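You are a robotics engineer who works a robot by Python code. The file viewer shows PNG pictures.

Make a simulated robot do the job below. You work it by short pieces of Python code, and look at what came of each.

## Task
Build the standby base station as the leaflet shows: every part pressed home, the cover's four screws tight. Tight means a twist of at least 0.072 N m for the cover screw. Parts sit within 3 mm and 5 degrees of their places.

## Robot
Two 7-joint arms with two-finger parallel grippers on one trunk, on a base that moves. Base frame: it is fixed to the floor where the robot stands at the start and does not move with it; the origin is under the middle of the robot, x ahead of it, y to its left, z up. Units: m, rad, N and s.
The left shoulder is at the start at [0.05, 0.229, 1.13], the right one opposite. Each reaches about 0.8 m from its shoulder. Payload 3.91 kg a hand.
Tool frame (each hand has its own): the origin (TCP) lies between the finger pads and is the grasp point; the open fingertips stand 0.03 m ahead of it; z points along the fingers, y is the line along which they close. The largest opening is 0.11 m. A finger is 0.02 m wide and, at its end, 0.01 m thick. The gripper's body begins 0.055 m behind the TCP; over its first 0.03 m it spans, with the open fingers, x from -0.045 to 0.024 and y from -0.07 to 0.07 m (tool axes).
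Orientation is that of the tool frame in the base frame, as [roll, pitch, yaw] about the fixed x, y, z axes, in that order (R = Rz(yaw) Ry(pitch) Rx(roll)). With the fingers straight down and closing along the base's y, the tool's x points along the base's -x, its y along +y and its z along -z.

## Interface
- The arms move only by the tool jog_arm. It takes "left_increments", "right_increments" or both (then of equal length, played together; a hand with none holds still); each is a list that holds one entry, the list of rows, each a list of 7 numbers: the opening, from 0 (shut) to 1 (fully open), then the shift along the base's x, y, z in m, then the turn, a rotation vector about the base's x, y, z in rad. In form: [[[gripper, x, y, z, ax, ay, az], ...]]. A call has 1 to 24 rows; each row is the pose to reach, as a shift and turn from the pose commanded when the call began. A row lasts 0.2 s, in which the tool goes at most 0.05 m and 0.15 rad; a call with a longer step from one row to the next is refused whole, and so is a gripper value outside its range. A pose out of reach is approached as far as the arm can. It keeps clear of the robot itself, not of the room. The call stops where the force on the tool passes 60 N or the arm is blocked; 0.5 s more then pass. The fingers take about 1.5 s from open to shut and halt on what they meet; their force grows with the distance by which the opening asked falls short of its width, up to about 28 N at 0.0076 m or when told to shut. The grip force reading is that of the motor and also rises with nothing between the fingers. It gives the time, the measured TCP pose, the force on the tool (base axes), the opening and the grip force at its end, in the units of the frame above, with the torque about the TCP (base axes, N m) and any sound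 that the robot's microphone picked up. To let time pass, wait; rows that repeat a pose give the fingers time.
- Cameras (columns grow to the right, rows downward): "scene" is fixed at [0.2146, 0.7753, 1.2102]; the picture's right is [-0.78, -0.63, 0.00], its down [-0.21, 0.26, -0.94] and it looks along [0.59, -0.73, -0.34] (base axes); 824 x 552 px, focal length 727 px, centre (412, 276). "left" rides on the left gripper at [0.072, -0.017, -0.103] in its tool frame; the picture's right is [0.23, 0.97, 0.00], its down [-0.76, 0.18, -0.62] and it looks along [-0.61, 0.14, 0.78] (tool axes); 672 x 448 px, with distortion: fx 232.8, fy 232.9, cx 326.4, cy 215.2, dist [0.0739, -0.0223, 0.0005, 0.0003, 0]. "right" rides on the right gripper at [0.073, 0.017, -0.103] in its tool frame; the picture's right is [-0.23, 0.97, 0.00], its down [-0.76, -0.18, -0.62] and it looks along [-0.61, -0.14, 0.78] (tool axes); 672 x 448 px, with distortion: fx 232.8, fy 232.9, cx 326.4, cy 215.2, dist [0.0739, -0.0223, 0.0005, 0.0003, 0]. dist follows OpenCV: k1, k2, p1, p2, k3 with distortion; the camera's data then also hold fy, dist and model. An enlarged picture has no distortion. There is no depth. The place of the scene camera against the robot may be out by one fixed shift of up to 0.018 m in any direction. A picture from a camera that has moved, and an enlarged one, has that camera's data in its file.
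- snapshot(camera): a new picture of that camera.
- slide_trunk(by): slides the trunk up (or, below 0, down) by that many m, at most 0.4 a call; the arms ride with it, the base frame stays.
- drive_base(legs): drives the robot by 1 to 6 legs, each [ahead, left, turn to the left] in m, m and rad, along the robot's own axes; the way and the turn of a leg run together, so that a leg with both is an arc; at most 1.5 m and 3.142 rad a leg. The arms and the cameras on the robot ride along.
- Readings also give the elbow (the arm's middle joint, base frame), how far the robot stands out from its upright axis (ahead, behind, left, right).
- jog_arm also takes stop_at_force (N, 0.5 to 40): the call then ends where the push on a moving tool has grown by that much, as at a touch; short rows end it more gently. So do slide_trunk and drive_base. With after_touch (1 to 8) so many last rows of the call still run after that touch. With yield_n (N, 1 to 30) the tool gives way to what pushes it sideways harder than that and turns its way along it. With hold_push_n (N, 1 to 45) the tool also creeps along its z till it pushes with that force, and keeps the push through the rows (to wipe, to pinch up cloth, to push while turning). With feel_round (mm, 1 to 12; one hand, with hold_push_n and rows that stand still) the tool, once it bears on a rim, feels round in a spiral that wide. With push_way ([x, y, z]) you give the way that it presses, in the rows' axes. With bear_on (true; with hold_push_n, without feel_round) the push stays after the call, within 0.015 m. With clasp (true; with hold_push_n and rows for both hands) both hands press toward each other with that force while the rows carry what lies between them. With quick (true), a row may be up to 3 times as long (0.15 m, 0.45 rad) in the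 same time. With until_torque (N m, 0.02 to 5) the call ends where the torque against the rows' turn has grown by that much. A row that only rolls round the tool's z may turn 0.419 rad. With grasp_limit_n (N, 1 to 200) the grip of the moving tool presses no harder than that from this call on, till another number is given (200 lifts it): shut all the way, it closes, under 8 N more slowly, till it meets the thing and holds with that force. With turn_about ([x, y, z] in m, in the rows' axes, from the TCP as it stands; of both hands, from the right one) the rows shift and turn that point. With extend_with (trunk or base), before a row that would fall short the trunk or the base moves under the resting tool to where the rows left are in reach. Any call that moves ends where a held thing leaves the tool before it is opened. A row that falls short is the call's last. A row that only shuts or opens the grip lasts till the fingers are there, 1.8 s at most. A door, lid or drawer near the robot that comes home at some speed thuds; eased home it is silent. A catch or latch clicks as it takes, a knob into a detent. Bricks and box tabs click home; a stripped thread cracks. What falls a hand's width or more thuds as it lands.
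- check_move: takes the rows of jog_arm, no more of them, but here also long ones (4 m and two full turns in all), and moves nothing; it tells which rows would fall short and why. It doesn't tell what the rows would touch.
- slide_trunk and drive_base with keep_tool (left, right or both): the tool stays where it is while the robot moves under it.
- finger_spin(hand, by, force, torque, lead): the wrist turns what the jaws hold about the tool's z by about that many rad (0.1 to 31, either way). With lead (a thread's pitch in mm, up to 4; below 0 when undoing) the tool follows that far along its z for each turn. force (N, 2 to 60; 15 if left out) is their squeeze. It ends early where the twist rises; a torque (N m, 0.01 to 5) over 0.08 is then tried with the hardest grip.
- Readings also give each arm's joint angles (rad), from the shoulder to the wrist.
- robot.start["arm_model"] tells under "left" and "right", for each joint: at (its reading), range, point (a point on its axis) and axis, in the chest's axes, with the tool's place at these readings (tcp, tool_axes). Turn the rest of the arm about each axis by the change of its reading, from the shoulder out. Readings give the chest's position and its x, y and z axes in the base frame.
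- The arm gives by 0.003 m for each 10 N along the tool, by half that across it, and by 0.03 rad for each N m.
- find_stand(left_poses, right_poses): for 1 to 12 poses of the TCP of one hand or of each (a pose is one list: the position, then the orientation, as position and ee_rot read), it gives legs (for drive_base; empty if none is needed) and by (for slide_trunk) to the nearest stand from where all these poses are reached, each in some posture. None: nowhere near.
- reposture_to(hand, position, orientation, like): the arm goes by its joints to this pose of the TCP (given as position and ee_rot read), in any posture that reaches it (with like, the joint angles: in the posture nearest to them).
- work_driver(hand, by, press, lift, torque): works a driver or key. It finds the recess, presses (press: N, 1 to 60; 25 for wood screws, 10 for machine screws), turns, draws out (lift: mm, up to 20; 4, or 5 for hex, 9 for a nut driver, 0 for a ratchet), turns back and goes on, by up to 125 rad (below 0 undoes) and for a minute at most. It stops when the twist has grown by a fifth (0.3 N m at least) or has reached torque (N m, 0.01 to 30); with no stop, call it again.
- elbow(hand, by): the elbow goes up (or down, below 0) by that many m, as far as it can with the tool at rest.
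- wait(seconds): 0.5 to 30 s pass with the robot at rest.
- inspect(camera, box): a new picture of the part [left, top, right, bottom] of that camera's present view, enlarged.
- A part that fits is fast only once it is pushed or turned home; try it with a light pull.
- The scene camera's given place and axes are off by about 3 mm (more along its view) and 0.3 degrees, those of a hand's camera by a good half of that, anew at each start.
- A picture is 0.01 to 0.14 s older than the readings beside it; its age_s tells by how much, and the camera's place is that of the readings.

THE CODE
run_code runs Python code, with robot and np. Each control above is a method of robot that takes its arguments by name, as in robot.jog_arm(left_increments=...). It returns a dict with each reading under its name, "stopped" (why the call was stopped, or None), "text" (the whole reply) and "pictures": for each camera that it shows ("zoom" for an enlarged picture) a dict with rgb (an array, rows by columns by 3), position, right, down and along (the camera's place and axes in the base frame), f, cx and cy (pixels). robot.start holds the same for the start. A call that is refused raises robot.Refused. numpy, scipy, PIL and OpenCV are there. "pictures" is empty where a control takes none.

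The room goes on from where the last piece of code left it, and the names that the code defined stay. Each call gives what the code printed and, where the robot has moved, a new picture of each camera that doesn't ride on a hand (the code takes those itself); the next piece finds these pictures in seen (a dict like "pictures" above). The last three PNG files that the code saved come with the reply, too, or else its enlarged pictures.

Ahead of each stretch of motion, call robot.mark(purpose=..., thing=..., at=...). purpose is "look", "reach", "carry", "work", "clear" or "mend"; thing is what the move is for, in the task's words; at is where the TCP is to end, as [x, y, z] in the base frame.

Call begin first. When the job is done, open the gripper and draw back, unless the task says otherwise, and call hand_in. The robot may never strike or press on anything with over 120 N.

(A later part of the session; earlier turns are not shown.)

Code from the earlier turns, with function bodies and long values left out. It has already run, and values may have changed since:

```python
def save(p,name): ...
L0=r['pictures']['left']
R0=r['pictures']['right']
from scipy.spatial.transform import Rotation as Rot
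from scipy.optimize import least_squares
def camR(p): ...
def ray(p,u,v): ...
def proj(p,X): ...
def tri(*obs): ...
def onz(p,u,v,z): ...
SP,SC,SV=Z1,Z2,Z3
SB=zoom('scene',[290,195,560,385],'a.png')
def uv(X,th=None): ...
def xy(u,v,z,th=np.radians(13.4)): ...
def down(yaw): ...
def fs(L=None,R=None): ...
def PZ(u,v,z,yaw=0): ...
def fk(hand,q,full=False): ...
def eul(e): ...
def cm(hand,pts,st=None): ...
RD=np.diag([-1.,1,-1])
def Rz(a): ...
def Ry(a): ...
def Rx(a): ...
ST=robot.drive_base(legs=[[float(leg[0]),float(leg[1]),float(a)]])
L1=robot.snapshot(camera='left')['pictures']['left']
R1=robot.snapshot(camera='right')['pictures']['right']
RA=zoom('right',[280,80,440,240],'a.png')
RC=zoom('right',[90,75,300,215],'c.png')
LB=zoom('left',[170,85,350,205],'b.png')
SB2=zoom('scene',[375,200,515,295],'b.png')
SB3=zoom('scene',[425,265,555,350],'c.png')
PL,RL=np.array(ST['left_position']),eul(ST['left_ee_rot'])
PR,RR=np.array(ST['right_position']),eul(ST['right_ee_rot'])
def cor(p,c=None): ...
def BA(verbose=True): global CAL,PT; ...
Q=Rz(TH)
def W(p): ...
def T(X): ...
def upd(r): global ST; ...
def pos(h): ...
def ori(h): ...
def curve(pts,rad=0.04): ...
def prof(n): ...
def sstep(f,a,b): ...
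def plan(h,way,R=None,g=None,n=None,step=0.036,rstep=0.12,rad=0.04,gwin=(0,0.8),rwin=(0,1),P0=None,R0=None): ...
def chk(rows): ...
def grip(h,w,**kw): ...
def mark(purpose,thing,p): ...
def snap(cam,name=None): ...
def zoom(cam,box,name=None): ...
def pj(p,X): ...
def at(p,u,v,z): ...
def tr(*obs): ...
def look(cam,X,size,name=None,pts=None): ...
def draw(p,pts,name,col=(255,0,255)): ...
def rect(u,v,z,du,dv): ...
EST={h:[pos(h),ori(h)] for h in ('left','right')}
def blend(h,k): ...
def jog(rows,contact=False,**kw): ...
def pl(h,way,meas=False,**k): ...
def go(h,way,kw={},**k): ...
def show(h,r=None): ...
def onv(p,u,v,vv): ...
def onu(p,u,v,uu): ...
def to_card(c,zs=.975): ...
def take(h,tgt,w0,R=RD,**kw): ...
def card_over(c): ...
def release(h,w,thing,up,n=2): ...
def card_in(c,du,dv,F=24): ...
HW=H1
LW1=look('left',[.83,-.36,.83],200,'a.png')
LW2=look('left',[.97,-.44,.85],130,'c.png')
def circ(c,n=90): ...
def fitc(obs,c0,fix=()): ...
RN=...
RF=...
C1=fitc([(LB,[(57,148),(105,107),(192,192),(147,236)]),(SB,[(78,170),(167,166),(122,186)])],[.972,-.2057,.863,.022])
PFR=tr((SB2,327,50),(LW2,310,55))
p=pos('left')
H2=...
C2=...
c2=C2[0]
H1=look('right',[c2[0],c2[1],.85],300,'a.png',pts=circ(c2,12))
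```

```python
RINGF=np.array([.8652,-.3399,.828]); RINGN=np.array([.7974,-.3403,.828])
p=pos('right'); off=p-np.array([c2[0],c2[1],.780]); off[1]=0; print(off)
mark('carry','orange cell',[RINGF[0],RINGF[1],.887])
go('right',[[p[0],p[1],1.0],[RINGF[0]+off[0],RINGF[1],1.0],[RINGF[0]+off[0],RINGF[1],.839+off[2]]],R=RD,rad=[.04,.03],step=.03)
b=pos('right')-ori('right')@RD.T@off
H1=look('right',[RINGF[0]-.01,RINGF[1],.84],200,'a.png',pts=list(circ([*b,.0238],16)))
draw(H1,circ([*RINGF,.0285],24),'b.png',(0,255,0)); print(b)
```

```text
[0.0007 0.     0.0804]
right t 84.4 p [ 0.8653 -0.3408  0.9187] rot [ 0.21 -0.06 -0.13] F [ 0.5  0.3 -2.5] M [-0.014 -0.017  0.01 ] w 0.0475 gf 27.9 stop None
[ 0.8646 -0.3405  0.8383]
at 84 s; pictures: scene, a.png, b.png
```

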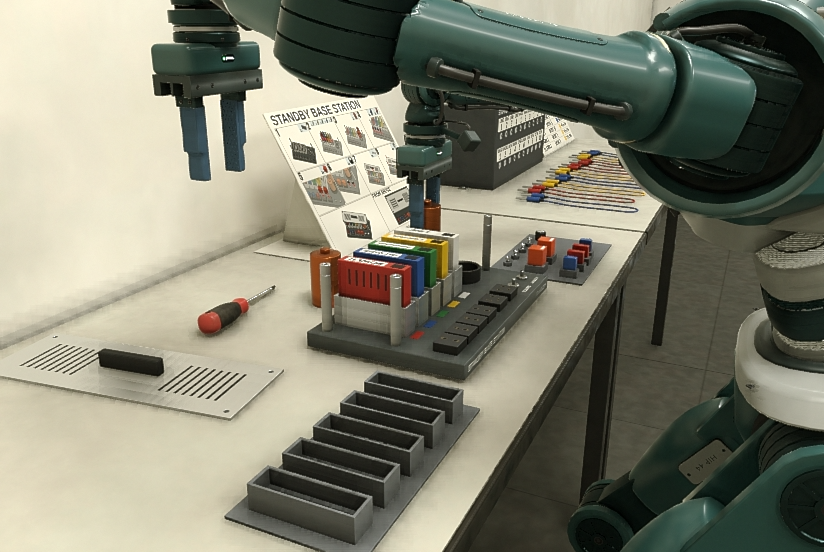

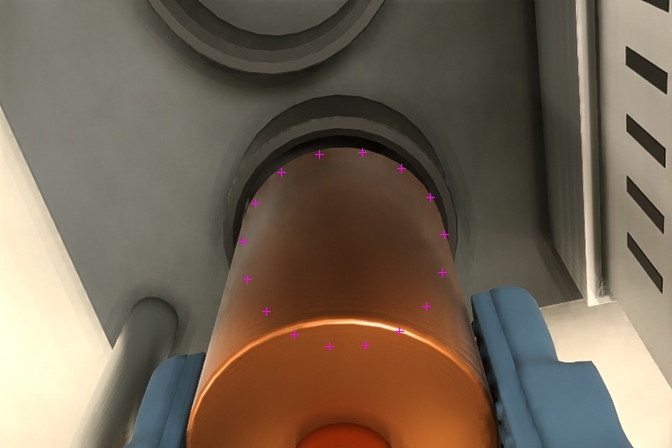

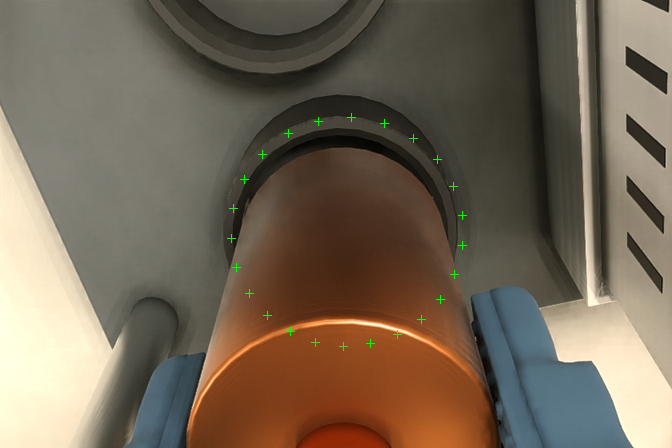

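```python
def press(h,thing,du,dv,zmid,zend,F=24,n=12,R=RD,zfinal=None):
    p=pos(h); mark('work',thing,[p[0]+du,p[1]+dv,zfinal or zend+.012])
    EST[h]=[pos(h),EST[h][1]]
    return go(h,[[p[0]+du,p[1]+dv,zmid],[p[0]+du,p[1]+dv,zend]],R=R,n=n,rad=.003,kw=dict(stop_at_force=F))
press('right','orange cell',.0008,0,.912,.868,zfinal=.887)
H1=look('right',[RINGF[0]-.01,RINGF[1],.84],260,'a.png')
```

```text
right t 87.3 p [ 0.8685 -0.3399  0.8846] rot [-0.15 -0.29 -0.13] F [ 0.6 -2.8  1.9] M [-0.089 -0.071 -0.02 ] w 0.0475 gf 27.9 stop stopped in row 12 (right hand): the force on the tool changed by as much as was asked; the commanded pose now lies on the row's line, as far along as the tool got
    stopped in row 12 (right hand): the force on the tool changed by as much as was asked; the commanded pose now lies on the row's line, as far along as the tool got
at 87 s; pictures: scene, a.png
```

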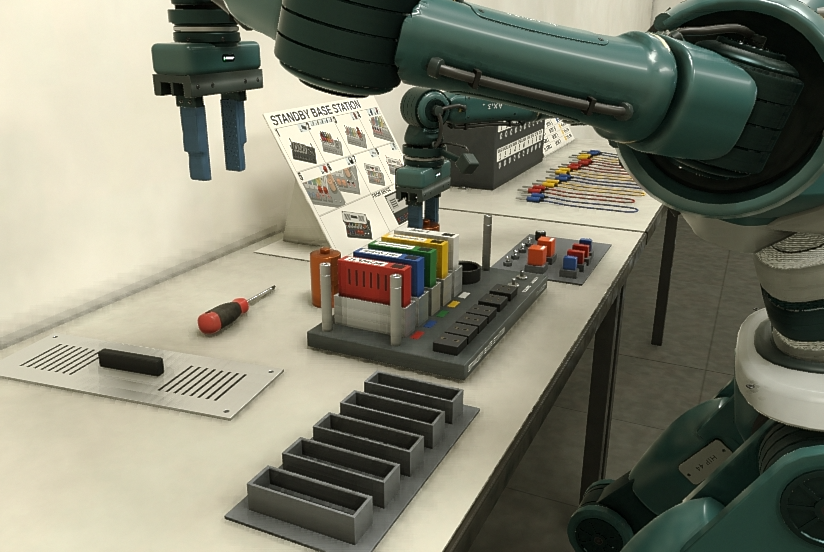

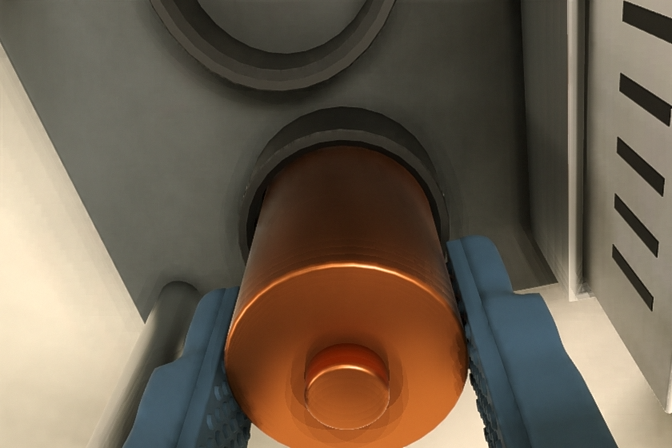

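```python
print(tr((HW,329,26),(SB3,287,185)),tr((HW,400,46),(SB3,251,217)),tr((HW,322,65),(SB3,246,178)))
H2=look('scene',[.865,-.34,.87],110,'b.png')
print(fitc([(H1,[(226,365),(345,263),(467,365),(260,292),(432,292),(255,432)])],[.867,-.34,.887,.0237],fix=(3,)))
print('ring floor',fitc([(LW1,[(338,310),(380,277),(440,405),(360,365),(484,350)])],[.865,-.34,.806,.0244],fix=(3,)))
print('cell foot on table',fitc([(LW2,[(440,13),(500,42),(538,100),(535,130)])],[.9791,-.449,.78,.0237],fix=(0,1,3)), fitc([(LB,[(185,50),(235,70),(255,115)])],[.973,-.2067,.78,.0237],fix=(0,1,3)))
```

```text
(array([ 0.7614, -0.2824,  0.8064]), array([0.0006, 0.0006])) (array([ 0.7612, -0.2581,  0.8065]), array([0.0007, 0.0007])) (array([ 0.772 , -0.2821,  0.8066]), array([0.0007, 0.0007]))
(array([ 0.8661, -0.3395,  0.8896,  0.0237]), array([-2.6,  1.1, -1.2,  0.2,  0.5,  2.7]))
ring floor (array([ 0.8795, -0.3463,  0.7823,  0.0244]), array([ 6.4, -3.7,  0.6, -4.8,  1. ]))
cell foot on table (array([ 0.9791, -0.449 ,  0.7808,  0.0237]), array([-2.9, -0. ,  3. ,  5.7])) (array([ 0.973 , -0.2067,  0.778 ,  0.0237]), array([-0.8,  1.2, -0.9]))
at 87 s; pictures: b.png
```

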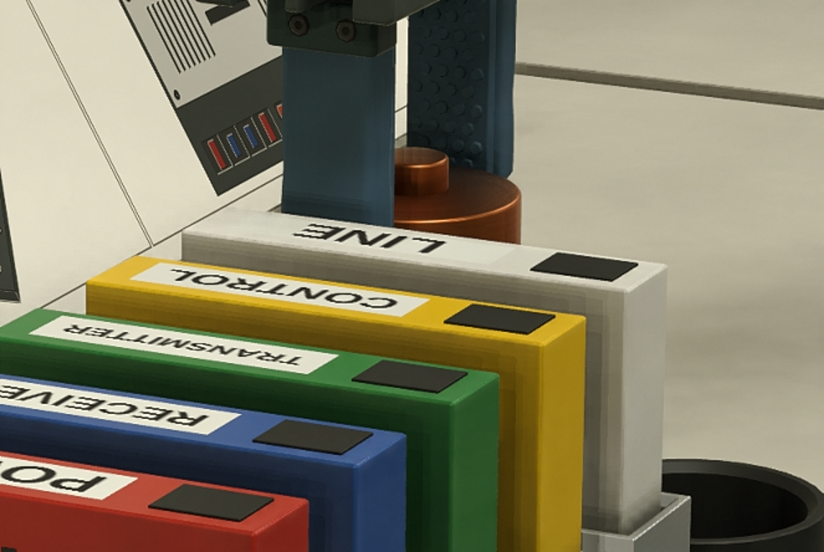

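```python
release('right',.058,'orange cell',.96)
c1=C1[0]; p=pos('right')
mark('reach','second orange cell',[c1[0],c1[1],.86])
rows={'right':pl('right',[[p[0],p[1],.965],[c1[0],c1[1],.965],[c1[0],c1[1],.905]],R=RD,g=.068/.11,gwin=(.3,.7),rad=[.025,.03],step=.03)}
t=chk(rows); print(t)
print(chk({'right':pl('right',[[p[0],p[1],.965],[c1[0],c1[1],.965],[c1[0],c1[1],.86],[c1[0],c1[1],1.0]],R=RD,n=24)}))
if 'every row' in t:
    jog(rows); print(ST['right_joint angles'])
    H1=look('right',[c1[0],c1[1],.85],260,'a.png',pts=circ(c1,12))
```

```text
right t 88.2 p [ 0.8685 -0.3399  0.8847] rot [-0.21 -0.23 -0.13] F [-0.3  0.7 -0.1] M [-0.032 -0.003  0.05 ] w 0.0585 gf 0.2 stop None
every row is in reach
every row is in reach
right t 91.2 p [ 0.9718 -0.2064  0.9038] rot [-0.03  0.29  0.27] F [ 0.1 -0.6 -0.1] M [ 0.012  0.007 -0.02 ] w 0.0681 gf 0.0 stop None
[1.449, 0.035, -1.45, 0.744, -1.737, 1.562, -2.44]
at 91 s; pictures: scene, a.png
```

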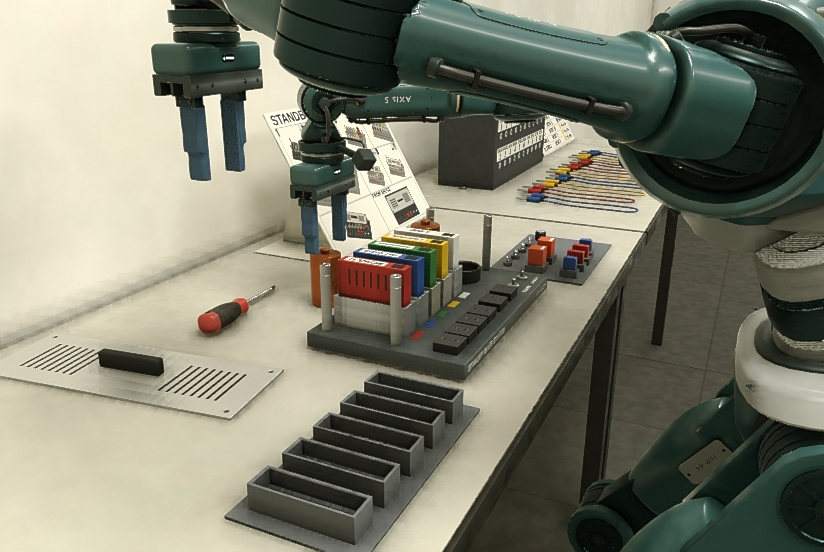

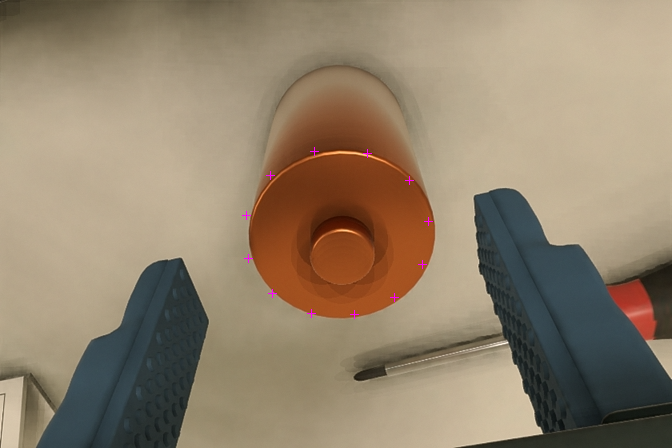

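```python
DT=look('right',[1.066,-.185,.79],70,'c.png')
HC1=H1
C1=fitc([(H1,[(249,232),(342,151),(435,232),(342,318)])],[.973,-.2067,.8628,.0237],fix=(2,)); print(C1); c1=C1[0]
go('right',[[c1[0],c1[1],.860]],R=RD,g=.062/.11)
grip('right',0)
p=pos('right'); off=p-np.array([c1[0],c1[1],.780]); off[1]=0; print(off)
assert abs(ST['right_gripper_width']-.0475)<.002
mark('carry','second orange cell',[RINGN[0],RINGN[1],.887])
go('right',[[p[0],p[1],1.0],[RINGN[0]+off[0]-.001,RINGN[1],1.0],[RINGN[0]+off[0]-.001,RINGN[1],.839+off[2]]],R=RD,rad=[.04,.03],step=.03)
b=pos('right')-ori('right')@RD.T@off
H1=look('right',[RINGN[0]-.01,RINGN[1],.84],200,'a.png',pts=list(circ([*b,.0238],16)))
draw(H1,circ([*RINGN,.0285],24),'b.png',(0,255,0)); print(b)
```

```text
(array([ 0.9733, -0.2053,  0.8628,  0.0238]), array([ 0.3, -0.3,  0.3, -0.4]))
right t 92.0 p [ 0.9713 -0.2057  0.8589] rot [-0.09  0.29  0.27] F [-0.3 -0.4  0. ] M [-0.025  0.026  0.   ] w 0.0626 gf 0.0 stop None
right t 93.1 p [ 0.9712 -0.2057  0.8589] rot [-0.03  0.29  0.27] F [ 0.8 -0.3  1.1] M [-0.024 -0.015  0.05 ] w 0.0473 gf 27.8 stop None
[-0.0021  0.      0.0789]
right t 97.1 p [ 0.7929 -0.3407  0.92  ] rot [-0.09 -0.06 -0.3 ] F [-0.4 -0.7 -2.7] M [ 0.01  -0.002  0.02 ] w 0.0473 gf 28.1 stop None
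[ 0.7951 -0.3409  0.8411]
at 97 s; pictures: scene, c.png, a.png, b.png
```

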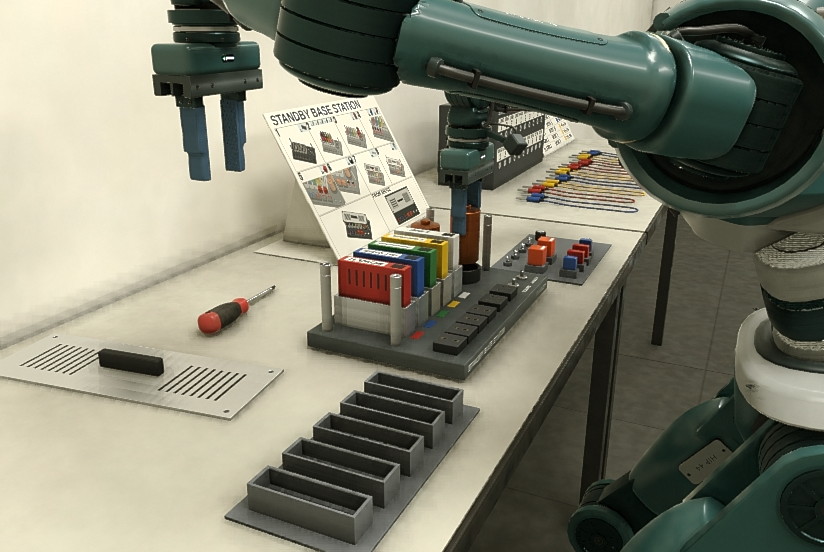

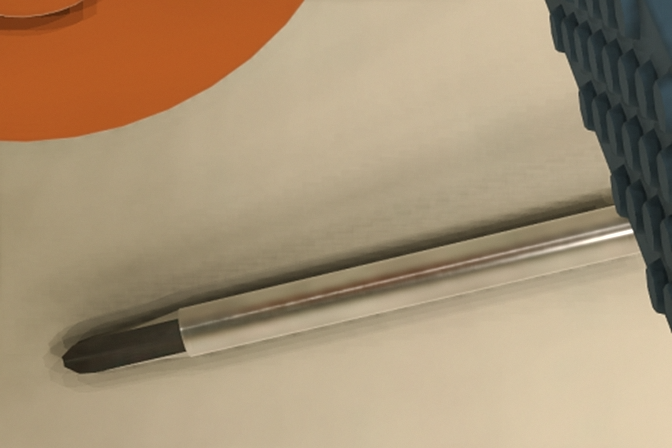

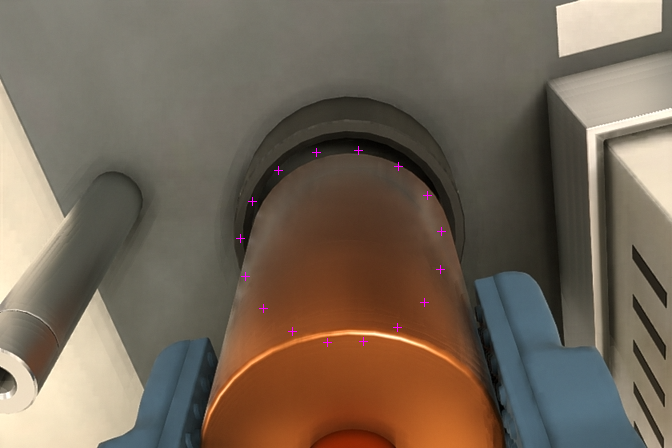

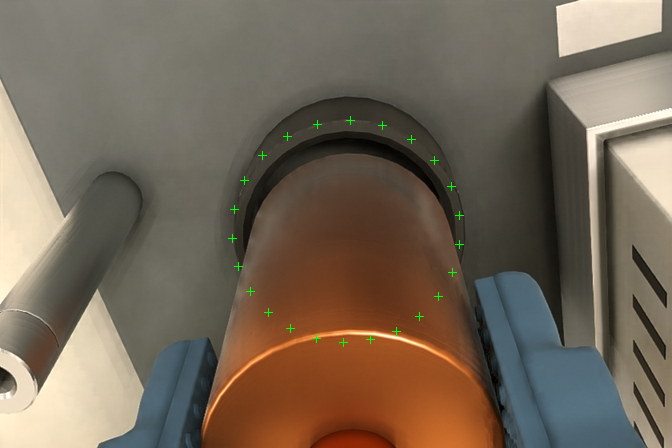

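```python
press('right','second orange cell',.0008,-.0002,.912,.867,zfinal=.885)
H1=look('right',[RINGN[0]-.01,RINGN[1],.84],260,'a.png')
H2=look('scene',[.82,-.34,.86],130,'b.png')
print(tr((SV,757,116),(DT,62,358)))
```

```text
right t 99.9 p [ 0.7959 -0.3398  0.8843] rot [-0.09 -0.06 -0.3 ] F [ 0.8 -0.6 -2.1] M [ 0.029 -0.007  0.03 ] w 0.0473 gf 27.8 stop stopped in row 11 (right hand): the force on the tool changed by as much as was asked; the commanded pose now lies on the row's line, as far along as the tool got
    stopped in row 11 (right hand): the force on the tool changed by as much as was asked; the commanded pose now lies on the row's line, as far along as the tool got
(array([ 1.0826, -0.2222,  0.785 ]), array([0.0006, 0.0006]))
at 100 s; pictures: scene, a.png, b.png
```

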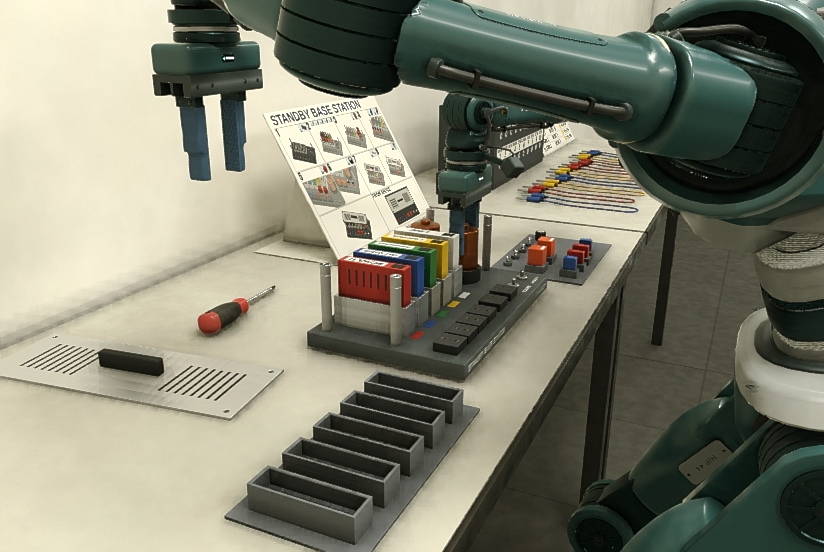

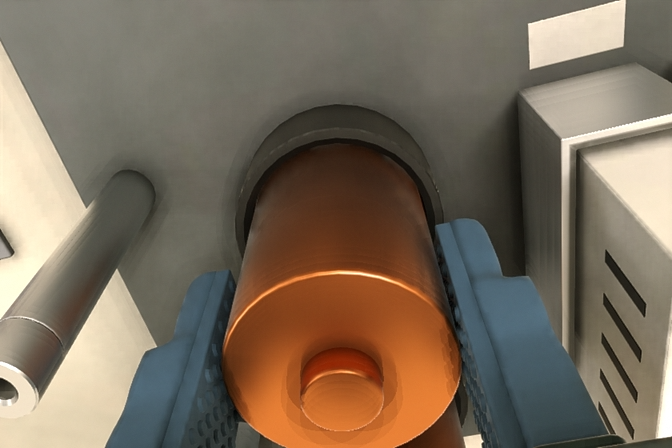

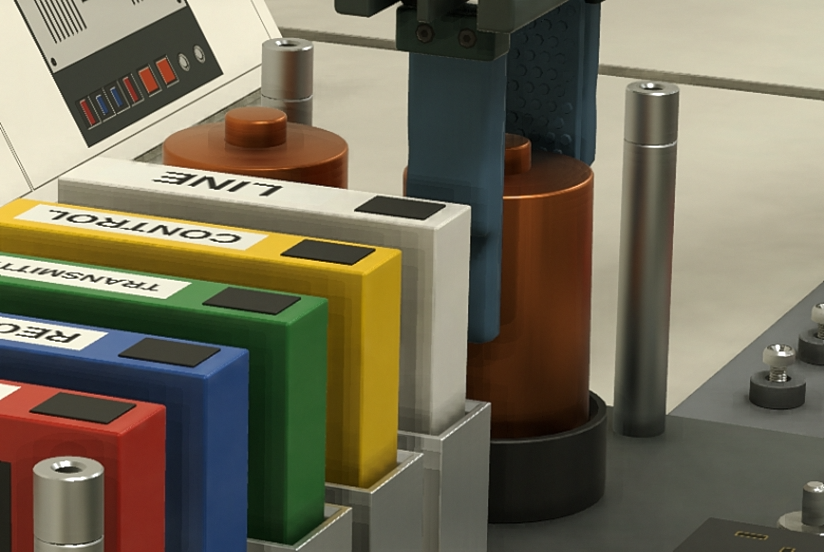

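```python
F_R={'bA':[(416,102),(438,96),(459,151),(437,157)],'rA':[(326,121),(347,113),(383,178),(362,185)],'rB':[(245,142),(265,135),(309,197),(289,205)],'bB':[(170,172),(191,165),(226,211),(205,217)]}
F_S={'bA':[(563,256),(556,268),(480,261),(490,249)],'rA':[(607,221),(599,233),(501,222),(510,210)],'rB':[(637,185),(631,196),(535,186),(543,175)],'bB':[(655,149),(649,160),(577,153),(583,143)]}
FU={}
for k in F_R:
    X=np.array([tr((RC,*a),(SP,*b))[0] for a,b in zip(F_R[k],F_S[k])]); FU[k]=X.mean(0); print(k,FU[k],X.max(0)-X.min(0))
print('rel1',[tr((RC,*a),(SP,*b))[0] for a,b in zip([(446,246),(497,232),(523,283),(475,296)],[(378,192),(353,216),(263,205),(291,182)])])
print('rel2',[tr((RC,*a),(SP,*b))[0] for a,b in zip([(335,272),(383,259),(410,309),(365,320)],[(431,143),(409,164),(321,153),(346,133)])])
print('knobN',at(RC,120,229,.801),'knobF',at(RC,219,395,.801))
print('holder top',onv(SP,455,336,-.488),onv(SP,560,349,-.488))
A=zoom('scene',[545,225,605,280],'a.png'); B=zoom('scene',[500,222,560,272],'b.png')
```

```text
bA [ 0.6582 -0.4954  0.8182] [0.0226 0.0129 0.0025]
rA [ 0.6588 -0.5355  0.818 ] [0.0288 0.0105 0.0013]
rB [ 0.6586 -0.5734  0.8187] [0.0289 0.0128 0.0007]
bB [ 0.659  -0.6142  0.8186] [0.0223 0.0122 0.0008]
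rel1 [array([ 0.7055, -0.5128,  0.8267]), array([ 0.7051, -0.487 ,  0.8265]), array([ 0.7314, -0.4857,  0.8265]), array([ 0.7315, -0.5109,  0.827 ])]
rel2 [array([ 0.7054, -0.5701,  0.8266]), array([ 0.7049, -0.5444,  0.8269]), array([ 0.7318, -0.5453,  0.8264]), array([ 0.7318, -0.57  ,  0.8265])]
knobN [ 0.6699 -0.678   0.801 ] knobF [ 0.7675 -0.6946  0.801 ]
holder top [ 0.6742 -0.488   0.7949] [ 0.6442 -0.488   0.7956]
at 100 s; pictures: a.png, b.png
```

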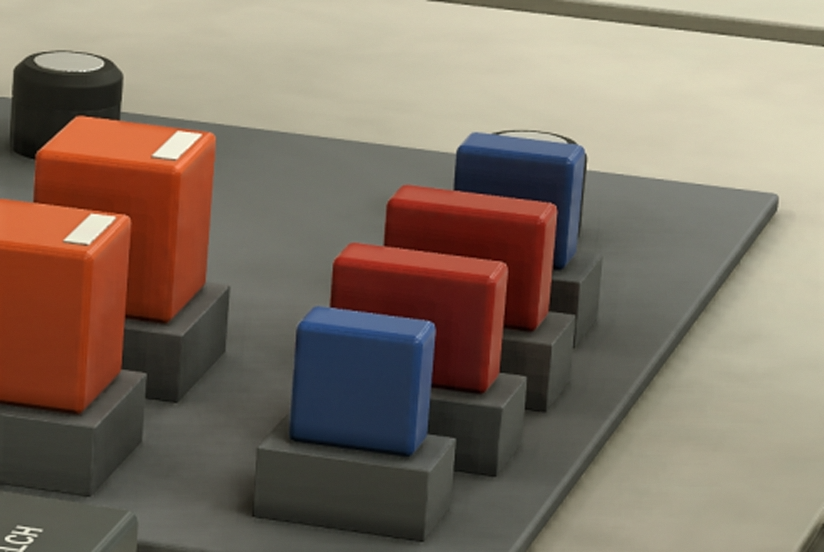

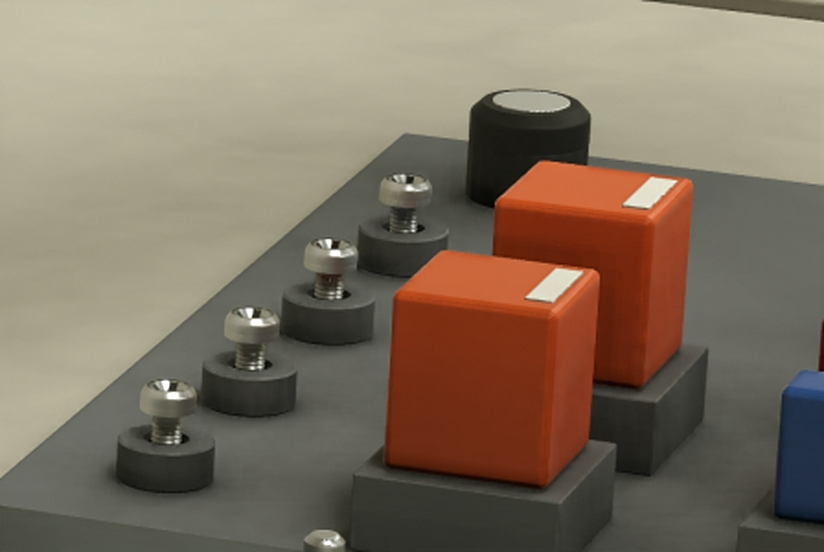

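```python
release('right',.058,'second orange cell',.95)
FUSE={'bA':-.4954,'rA':-.535,'rB':-.574,'bB':-.614}; FUu=.6587; FZ=.8185
p=pos('right'); mark('reach','red fuse',[FUu,FUSE['rA'],.8315])
go('right',[[p[0],p[1],.955],[.72,-.46,.955],[FUu,FUSE['rA'],.90],[FUu,FUSE['rA'],.860]],R=RD,g=.026/.11,gwin=(.25,.8),rad=[.03,.05,.03],step=.03)
print(ST['right_joint angles'])
def tips(h):
    return [pos(h)+ori(h)@np.array([a*.0097,b*ST[h+'_gripper_width']/2,.03]) for a in(-1,1) for b in(-1,1)]
H1=look('right',[FUu,FUSE['rA'],FZ],240,'a.png',pts=rect(FUu,FUSE['rA'],FZ,.029,.0115)+rect(FUu,FUSE['bA'],FZ,.023,.0115)+rect(FUu,FUSE['rB'],FZ,.029,.0115)+tips('right'))
H2=look('scene',[FUu,FUSE['rA'],FZ+.005],80,'b.png',pts=tips('right'))
```

```text
right t 100.6 p [ 0.7953 -0.3401  0.8844] rot [ 0.09 -0.06  0.38] F [ 1.  -0.1  0.1] M [-0.017  0.014  0.01 ] w 0.0585 gf 0.1 stop None
right t 104.0 p [ 0.6582 -0.535   0.8612] rot [ 0.15 -0.06 -0.13] F [ 0.9 -0.4 -0.5] M [ 0.002  0.01  -0.02 ] w 0.0268 gf 0.1 stop None
[1.098, 1.625, -1.45, 2.297, -1.792, 1.29, -2.435]
at 104 s; pictures: scene, a.png, b.png
```

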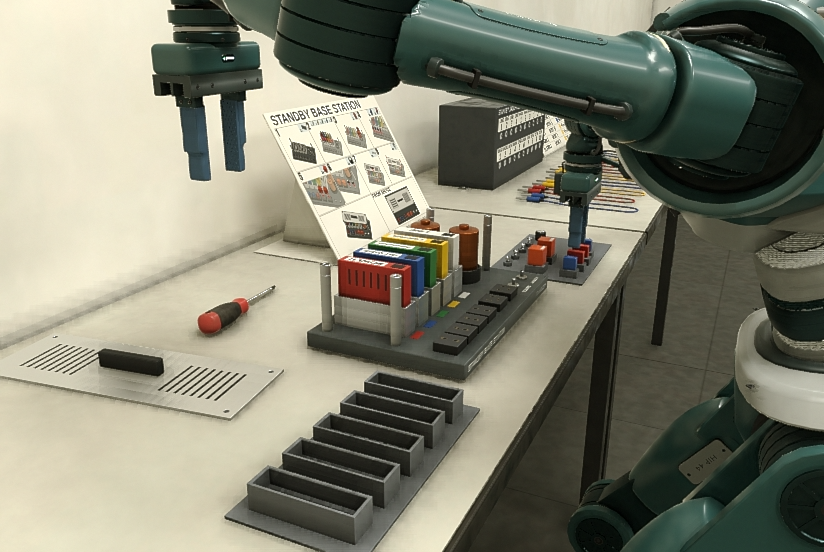

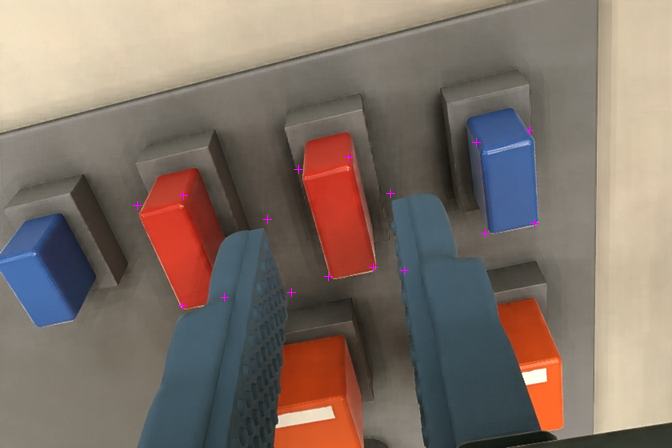

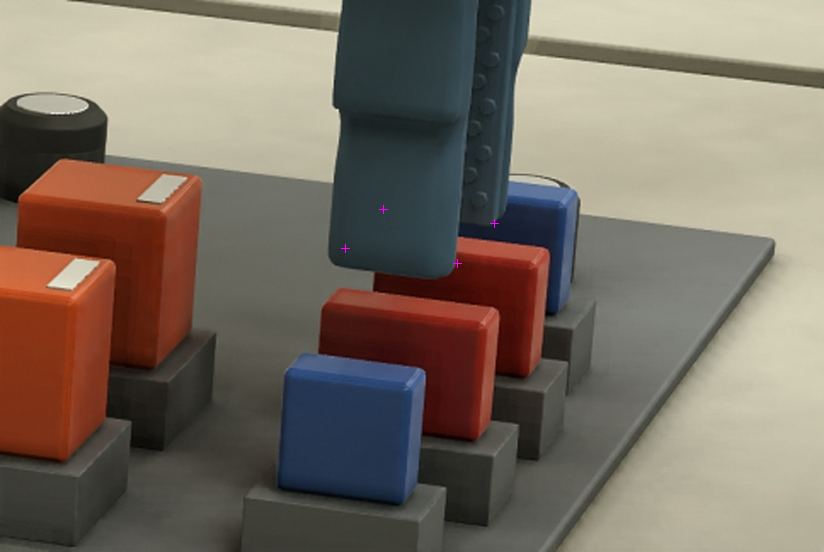

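```python
def relcam(p,st,h):
    R=eul(st[h+'_ee_rot']); return R.T@(np.array(p['position'])-np.array(st[h+'_position'])), np.degrees(Rot.from_matrix(R.T@camR(p)).as_rotvec())
for i in range(3):
    r=robot.snapshot(camera='right'); print([k for k in r if k!='pictures'][:6], r['pictures']['right']['position'], relcam(r['pictures']['right'],ST,'right'))
print(relcam(R0,robot.start,'right'))
print(np.array(R1['position']), RR.T@(np.array(R1['position'])-PR), np.degrees(Rot.from_matrix(RR.T@camR(R1)).as_rotvec()))
print(relcam(L0,robot.start,'left'),relcam(snap('left'),ST,'left'), RL.T@(np.array(L1['position'])-PL))
q=ST['right_joint angles']; Tt,Rt=fk('right',q); Rc=np.array(ST['chest axes']).T
print(T(Rc@Tt+np.array(ST['chest position'])),pos('right'))
```

```text
['stopped', 'text', 'taken'] [ 0.6886 -0.3684  0.9638] (array([ 0.0737,  0.0172, -0.1026]), array([-27.4208, -34.5633,  98.6692]))
['stopped', 'text', 'taken'] [ 0.6886 -0.3684  0.9638] (array([ 0.0737,  0.0172, -0.1026]), array([-27.4208, -34.5633,  98.6692]))
['stopped', 'text', 'taken'] [ 0.6886 -0.3684  0.9638] (array([ 0.0737,  0.0172, -0.1026]), array([-27.4208, -34.5633,  98.6692]))
(array([ 0.0744,  0.0176, -0.105 ]), array([-27.3589, -34.5352,  98.8947]))
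[ 0.6541 -0.1953  1.1627] [ 0.0762  0.0179 -0.1034] [-27.4461 -34.623   98.6865]
(array([ 0.0732, -0.0163, -0.102 ]), array([-32.5667, -25.7819,  73.6298])) (array([ 0.0712, -0.0169, -0.1021]), array([-32.4268, -25.8314,  73.827 ])) [ 0.0731 -0.0169 -0.103 ]
[ 0.658  -0.5361  0.8607] [ 0.6582 -0.535   0.8612]
at 104 s; pictures: none, as the robot has not moved
```

```python
def mount(pic,P,R):
    q=cor(pic); return R.T@(np.array(q['position'])-P), R.T@np.array([q['right'],q['down'],q['along']]).T
MOUNT={'right':mount(R1,PR,RR),'left':mount(L1,PL,RL)}; print(MOUNT)
cor0=cor
def cor(p,c=None):
    if 'tool' in p:
        P,R=p['tool']; t,Rm=MOUNT[p['cam']]; M=Q@R@Rm
        q={k:p[k] for k in ('f','cx','cy','fy','dist') if k in p}; q.update(position=Q@(P+R@t),right=M[:,0],down=M[:,1],along=M[:,2]); return q
    return cor0(p,c)
def tag(p,cam):
    p['cam']=cam
    if cam!='scene': p['tool']=(pos(cam).copy(),ori(cam).copy()); p['w']=ST[cam+'_gripper_width']
    return p
def snap(cam,name=None):
    p=tag(robot.snapshot(camera=cam)['pictures'][cam],cam)
    if name: save(p,name)
    return p
def zoom(cam,box,name=None):
    p=tag(robot.inspect(camera=cam,box=[int(round(b)) for b in box])['pictures']['zoom'],cam)
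    if name: save(p,name)
    return p
def tips(h):
    return [pos(h)+ori(h)@np.array([a*.0097,b*(ST[h+'_gripper_width']/2+.0013),.03]) for a in(-1,1) for b in(-1,1)]
tag(H1,'right'); print(pj(H1,tips('right')))
def quad(p,pts,z): 
    X=np.array([at(p,u,v,z) for u,v in pts]); return X.mean(0), X.max(0)-X.min(0)
print(quad(H1,[(303,174),(353,163),(375,269),(332,278)],FZ),quad(H1,[(481,152),(535,140),(537,224),(491,233)],FZ))
```

```text
{'right': (array([ 0.0736,  0.0161, -0.1007]), array([[-0.2269, -0.7602, -0.6088],
       [ 0.9739, -0.1762, -0.143 ],
       [ 0.0015, -0.6254,  0.7803]])), 'left': (array([ 0.0746, -0.0184, -0.1029]), array([[ 0.2238, -0.7591, -0.6113],
       [ 0.9746,  0.1768,  0.1374],
       [ 0.0038, -0.6265,  0.7794]]))}
[[285.7858 300.3473]
 [408.4761 276.4272]
 [262.0001 228.7315]
 [394.2509 200.675 ]]
(array([ 0.6579, -0.5337,  0.8185]), array([0.0285, 0.0116, 0.    ])) (array([ 0.6582, -0.4936,  0.8185]), array([0.0209, 0.0118, 0.    ]))
at 104 s; pictures: none, as the robot has not moved
```

```python
def rel(h,way,R=None,**k):
    # move by exact increments from the present reading
    rows={h:plan(h,way,P0=pos(h),R0=EST[h][1],R=R if R is not None else EST[h][1],**{a:b for a,b in k.items() if a!='kw'})}
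    return jog(rows,**k.get('kw',{}))
rel('right',[[.6583,-.5338,.8315]],R=RD,g=.022/.11)
grip('right',0)
HG=look('right',[FUu,FUSE['rA'],FZ],200,'c.png')
SOCK={1:-.0834,2:-.1212,3:-.1592,4:-.1972}; KU=.7114; KZ=.8188
def carry(h,thing,tgt,zs,zh,rad=(.025,.025),R=RD,via=[]):
    p=pos(h); mark('carry',thing,[tgt[0],tgt[1],zh-.012])
    return go(h,[[EST[h][0][0],EST[h][0][1],zs]]+via+[[tgt[0],tgt[1],zs],[tgt[0],tgt[1],zh]],R=R,rad=list(rad[:1])+[.05]*len(via)+list(rad[1:]),step=.03)
assert .009<ST['right_gripper_width']<.014
carry('right','red fuse',[KU,SOCK[4]],.895,.871)
H1=look('right',[KU,SOCK[4],KZ+.008],150,'a.png')
H2=look('scene',[KU,SOCK[4],KZ+.012],80,'b.png')
```

```text
right t 104.8 p [ 0.6587 -0.5353  0.8303] rot [ 0.09 -0.11 -0.42] F [0.4 0.2 0.3] M [ 0.008 -0.053 -0.01 ] w 0.0214 gf 0.1 stop None
right t 105.4 p [ 0.6586 -0.5353  0.8305] rot [ 0.09 -0.11 -0.42] F [0.1 0.1 1. ] M [ 0.019 -0.005  0.   ] w 0.0112 gf 28.1 stop None
right t 109.4 p [ 0.7121 -0.197   0.8714] rot [-0.03  0.11  0.04] F [-0.3  0.4  0.7] M [ 0.007 -0.012  0.   ] w 0.0112 gf 27.9 stop None
at 109 s; pictures: scene, c.png, a.png, b.png
```

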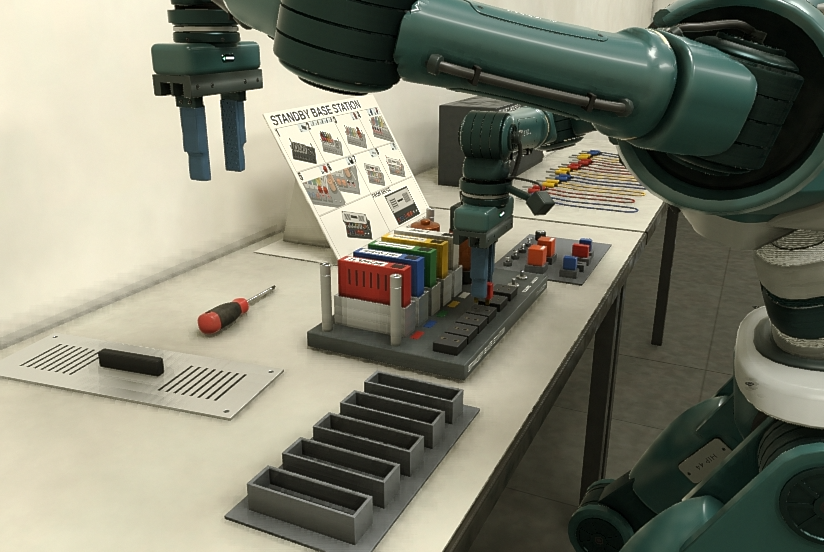

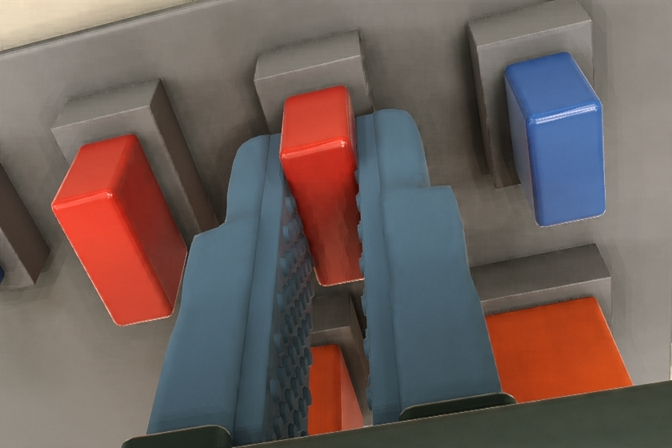

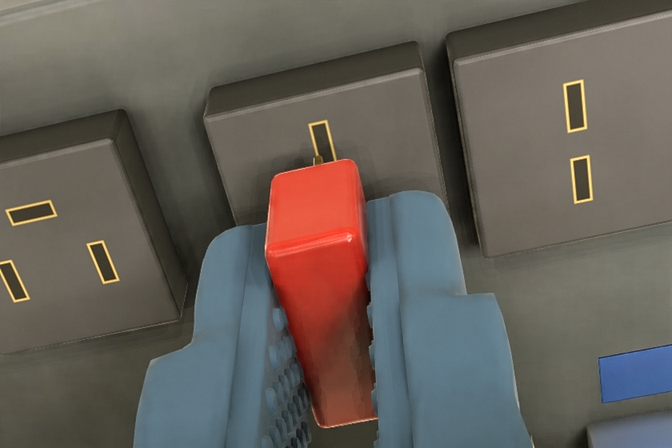

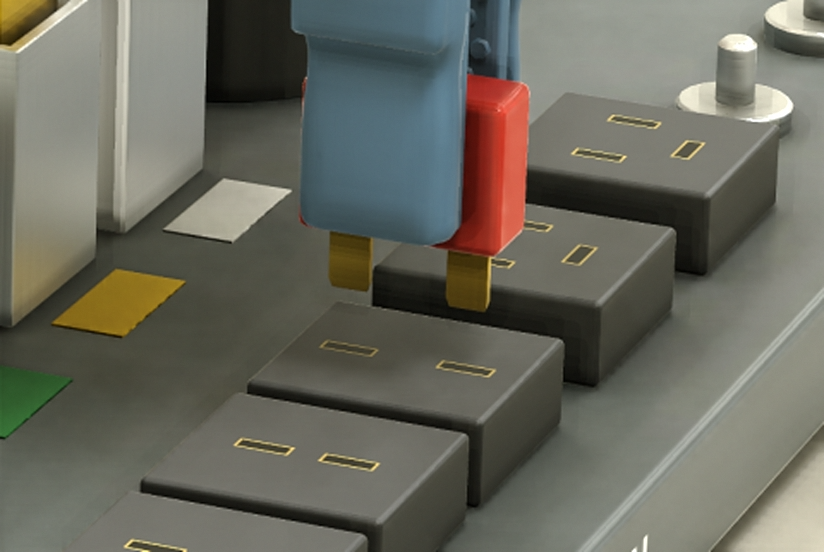

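```python
MP={k:T(v) for k,v in PT.items()}
def pnp(p,obs,sz=.002):
    # true tool position in the map, from known points in a hand picture
    P0,R=p['tool']; 
    def res(d):
        q=dict(p); q['tool']=(P0+d[:3],Rot.from_rotvec(d[3:]).as_matrix()@R)
        return np.r_[np.concatenate([pj(q,MP[k] if isinstance(k,str) else k)-np.array(x) for k,x in obs])/1.5,d[:3]/np.array([.003,.003,sz]),d[3:]/.003]
    s=least_squares(res,np.zeros(6),x_scale=1e-3); d=s.x
    q=dict(p); q['tool']=(P0+d[:3],Rot.from_rotvec(d[3:]).as_matrix()@R)
    print('pnp shift',d[:3]*1000,np.degrees(d[3:]),'res',np.round(s.fun[:-6]*1.5,1)); return q
q=pnp(H1,[('f3n',(574.5,106)),('f3f',(581.5,179.5)),('r1n',(32,212)),('r1+',(103,261)),(MP['f4n']+[-.0038,0,0],(318.5,122))])
P,R=q['tool']; vb=(P+R@[0,0,.046])[1]; print('tool',P,'blade v',vb)
print('slots',at(H2,466,368,KZ),at(H2,349,348,KZ),MP['f4n'],MP['f4f'])
print('blades',onv(H2,468,309,vb),onv(H2,350,289,vb))
print('blade tri',tr((q,317,156),(H2,489,309)))
```

```text
pnp shift [ 0.4029 -0.3113 -0.2226] [ 0.0099 -0.003  -0.0033] res [ 0.6 -0.4 -0.6  0.7 -0.5  0.   1.  -0.  -0.5 -0.3]
tool [ 0.7125 -0.1973  0.8712] blade v -0.19732922816935558
slots [ 0.7027 -0.1974  0.8188] [ 0.7196 -0.1973  0.8188] [ 0.7028 -0.1972  0.8188] [ 0.7198 -0.1972  0.8188]
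blades [ 0.7027 -0.1973  0.8275] [ 0.7198 -0.1973  0.8274]
blade tri (array([ 0.7001, -0.1976,  0.8279]), array([0.0003, 0.0003]))
at 109 s; pictures: none, as the robot has not moved
```

```python
def push(h,thing,du,dv,dz,F=22,n=10,dzhome=None,lead=.003):
    p=pos(h); mark('work',thing,p+[du,dv,-(dzhome or dz-.012)])
    way=[p+[du,dv,-lead],p+[du,dv,-dz]]
    r=rel(h,way,n=n,rad=.001,kw=dict(stop_at_force=F)); print('went',pos(h)-p); return r
push('right','red fuse',0,0,.032,dzhome=.018)
H2=look('scene',[KU,SOCK[4],KZ+.012],80,'b.png')
```

```text
right t 111.9 p [ 0.7111 -0.1969  0.8525] rot [-0.03  0.06 -0.07] F [-0.4 -0.   1.9] M [-0.007  0.012 -0.02 ] w 0.0112 gf 28.3 stop stopped in row 10 (right hand): the force on the tool changed by as much as was asked; the commanded pose now lies on the row's line, as far along as the tool got
    heard: snap | stopped in row 10 (right hand): the force on the tool changed by as much as was asked; the commanded pose now lies on the row's line, as far along as the tool got
went [-0.001   0.0001 -0.0189]
at 112 s; pictures: scene, b.png
```

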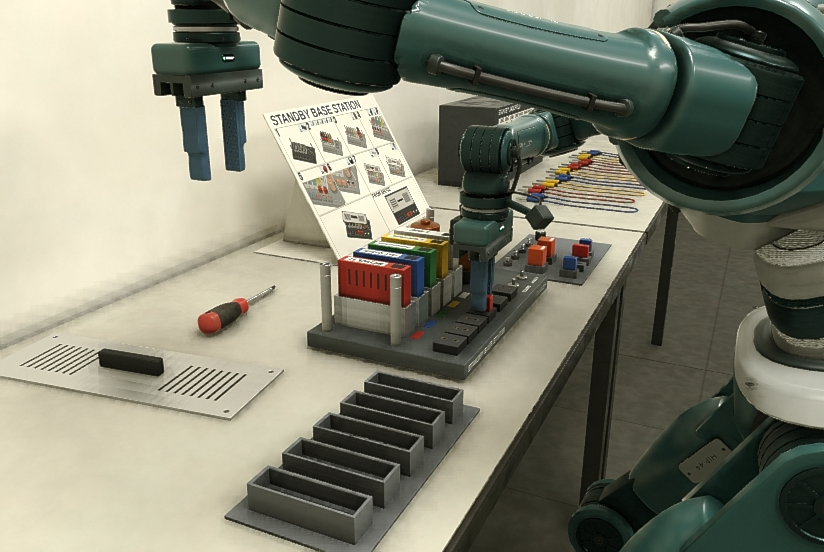

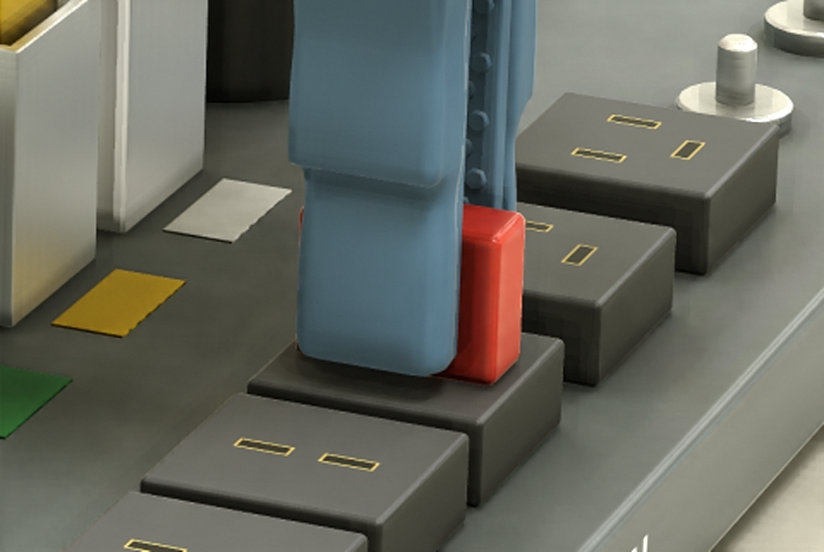

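```python
def fetch_fuse(k,thing,prev,zs=.895):
    release('right',.022,prev,zs)
    p=pos('right'); mark('reach',thing,[FUu,FUSE[k],.8315])
    go('right',[[p[0],p[1],zs],[FUu,FUSE[k]+.0005,zs],[FUu,FUSE[k]+.0005,.8315]],R=RD,g=.024/.11,gwin=(.3,.7),rad=[.02,.03],step=.03)
    return look('right',[FUu,FUSE[k],FZ],200,'c.png',pts=rect(FUu,FUSE[k],FZ,.023 if k[0]=='b' else .029,.0115))
HG=fetch_fuse('bA','blue fuse','red fuse')
```

```text
right t 112.5 p [ 0.7105 -0.1975  0.8511] rot [-0.03  0.06 -0.07] F [ 0.2  0.1 -0.3] M [0.017 0.027 0.01 ] w 0.0221 gf 0.0 stop None
right t 116.3 p [ 0.6595 -0.4937  0.8321] rot [ 0.03  0.17 -0.02] F [0.2 0.7 0. ] M [-0.041 -0.042 -0.01 ] w 0.024 gf 0.1 stop None
at 116 s; pictures: scene, c.png
```

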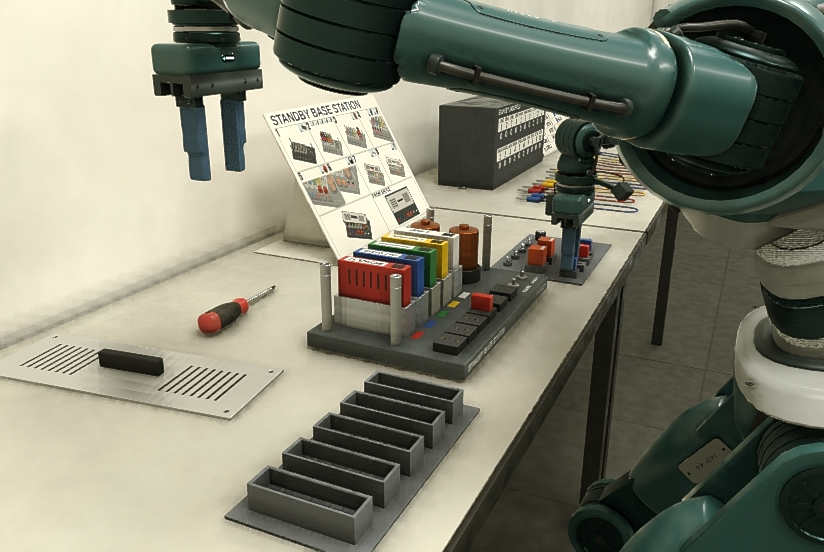

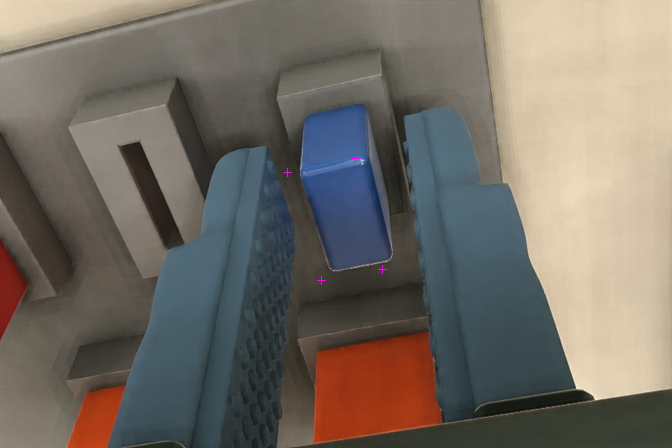

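```python
c,sz=quad(HG,[(301,173),(368,159),(393,261),(331,272)],FZ); print(c,sz,c-pos('right'))
grip('right',0); assert .009<ST['right_gripper_width']<.014
du=pos('right')[0]-c[0]
carry('right','blue fuse',[KU+du*.5,SOCK[3]],.895,.870)
H1=look('right',[KU,SOCK[3],KZ+.008],150,'a.png')
H2=look('scene',[KU,SOCK[3],KZ+.012],80,'b.png')
```

```text
[ 0.6583 -0.4932  0.8185] [0.0211 0.0115 0.    ] [-0.0012  0.0005 -0.0136]
right t 116.8 p [ 0.6596 -0.4936  0.832 ] rot [ 0.03  0.17 -0.02] F [-0.4 -0.2  0. ] M [-0.025  0.026 -0.01 ] w 0.0109 gf 28.0 stop None
right t 120.8 p [ 0.7128 -0.1595  0.8709] rot [ 0.09 -0.17 -0.07] F [-0.3 -0.5  0. ] M [0.012 0.007 0.05 ] w 0.0109 gf 28.2 stop None
at 121 s; pictures: scene, a.png, b.png
```

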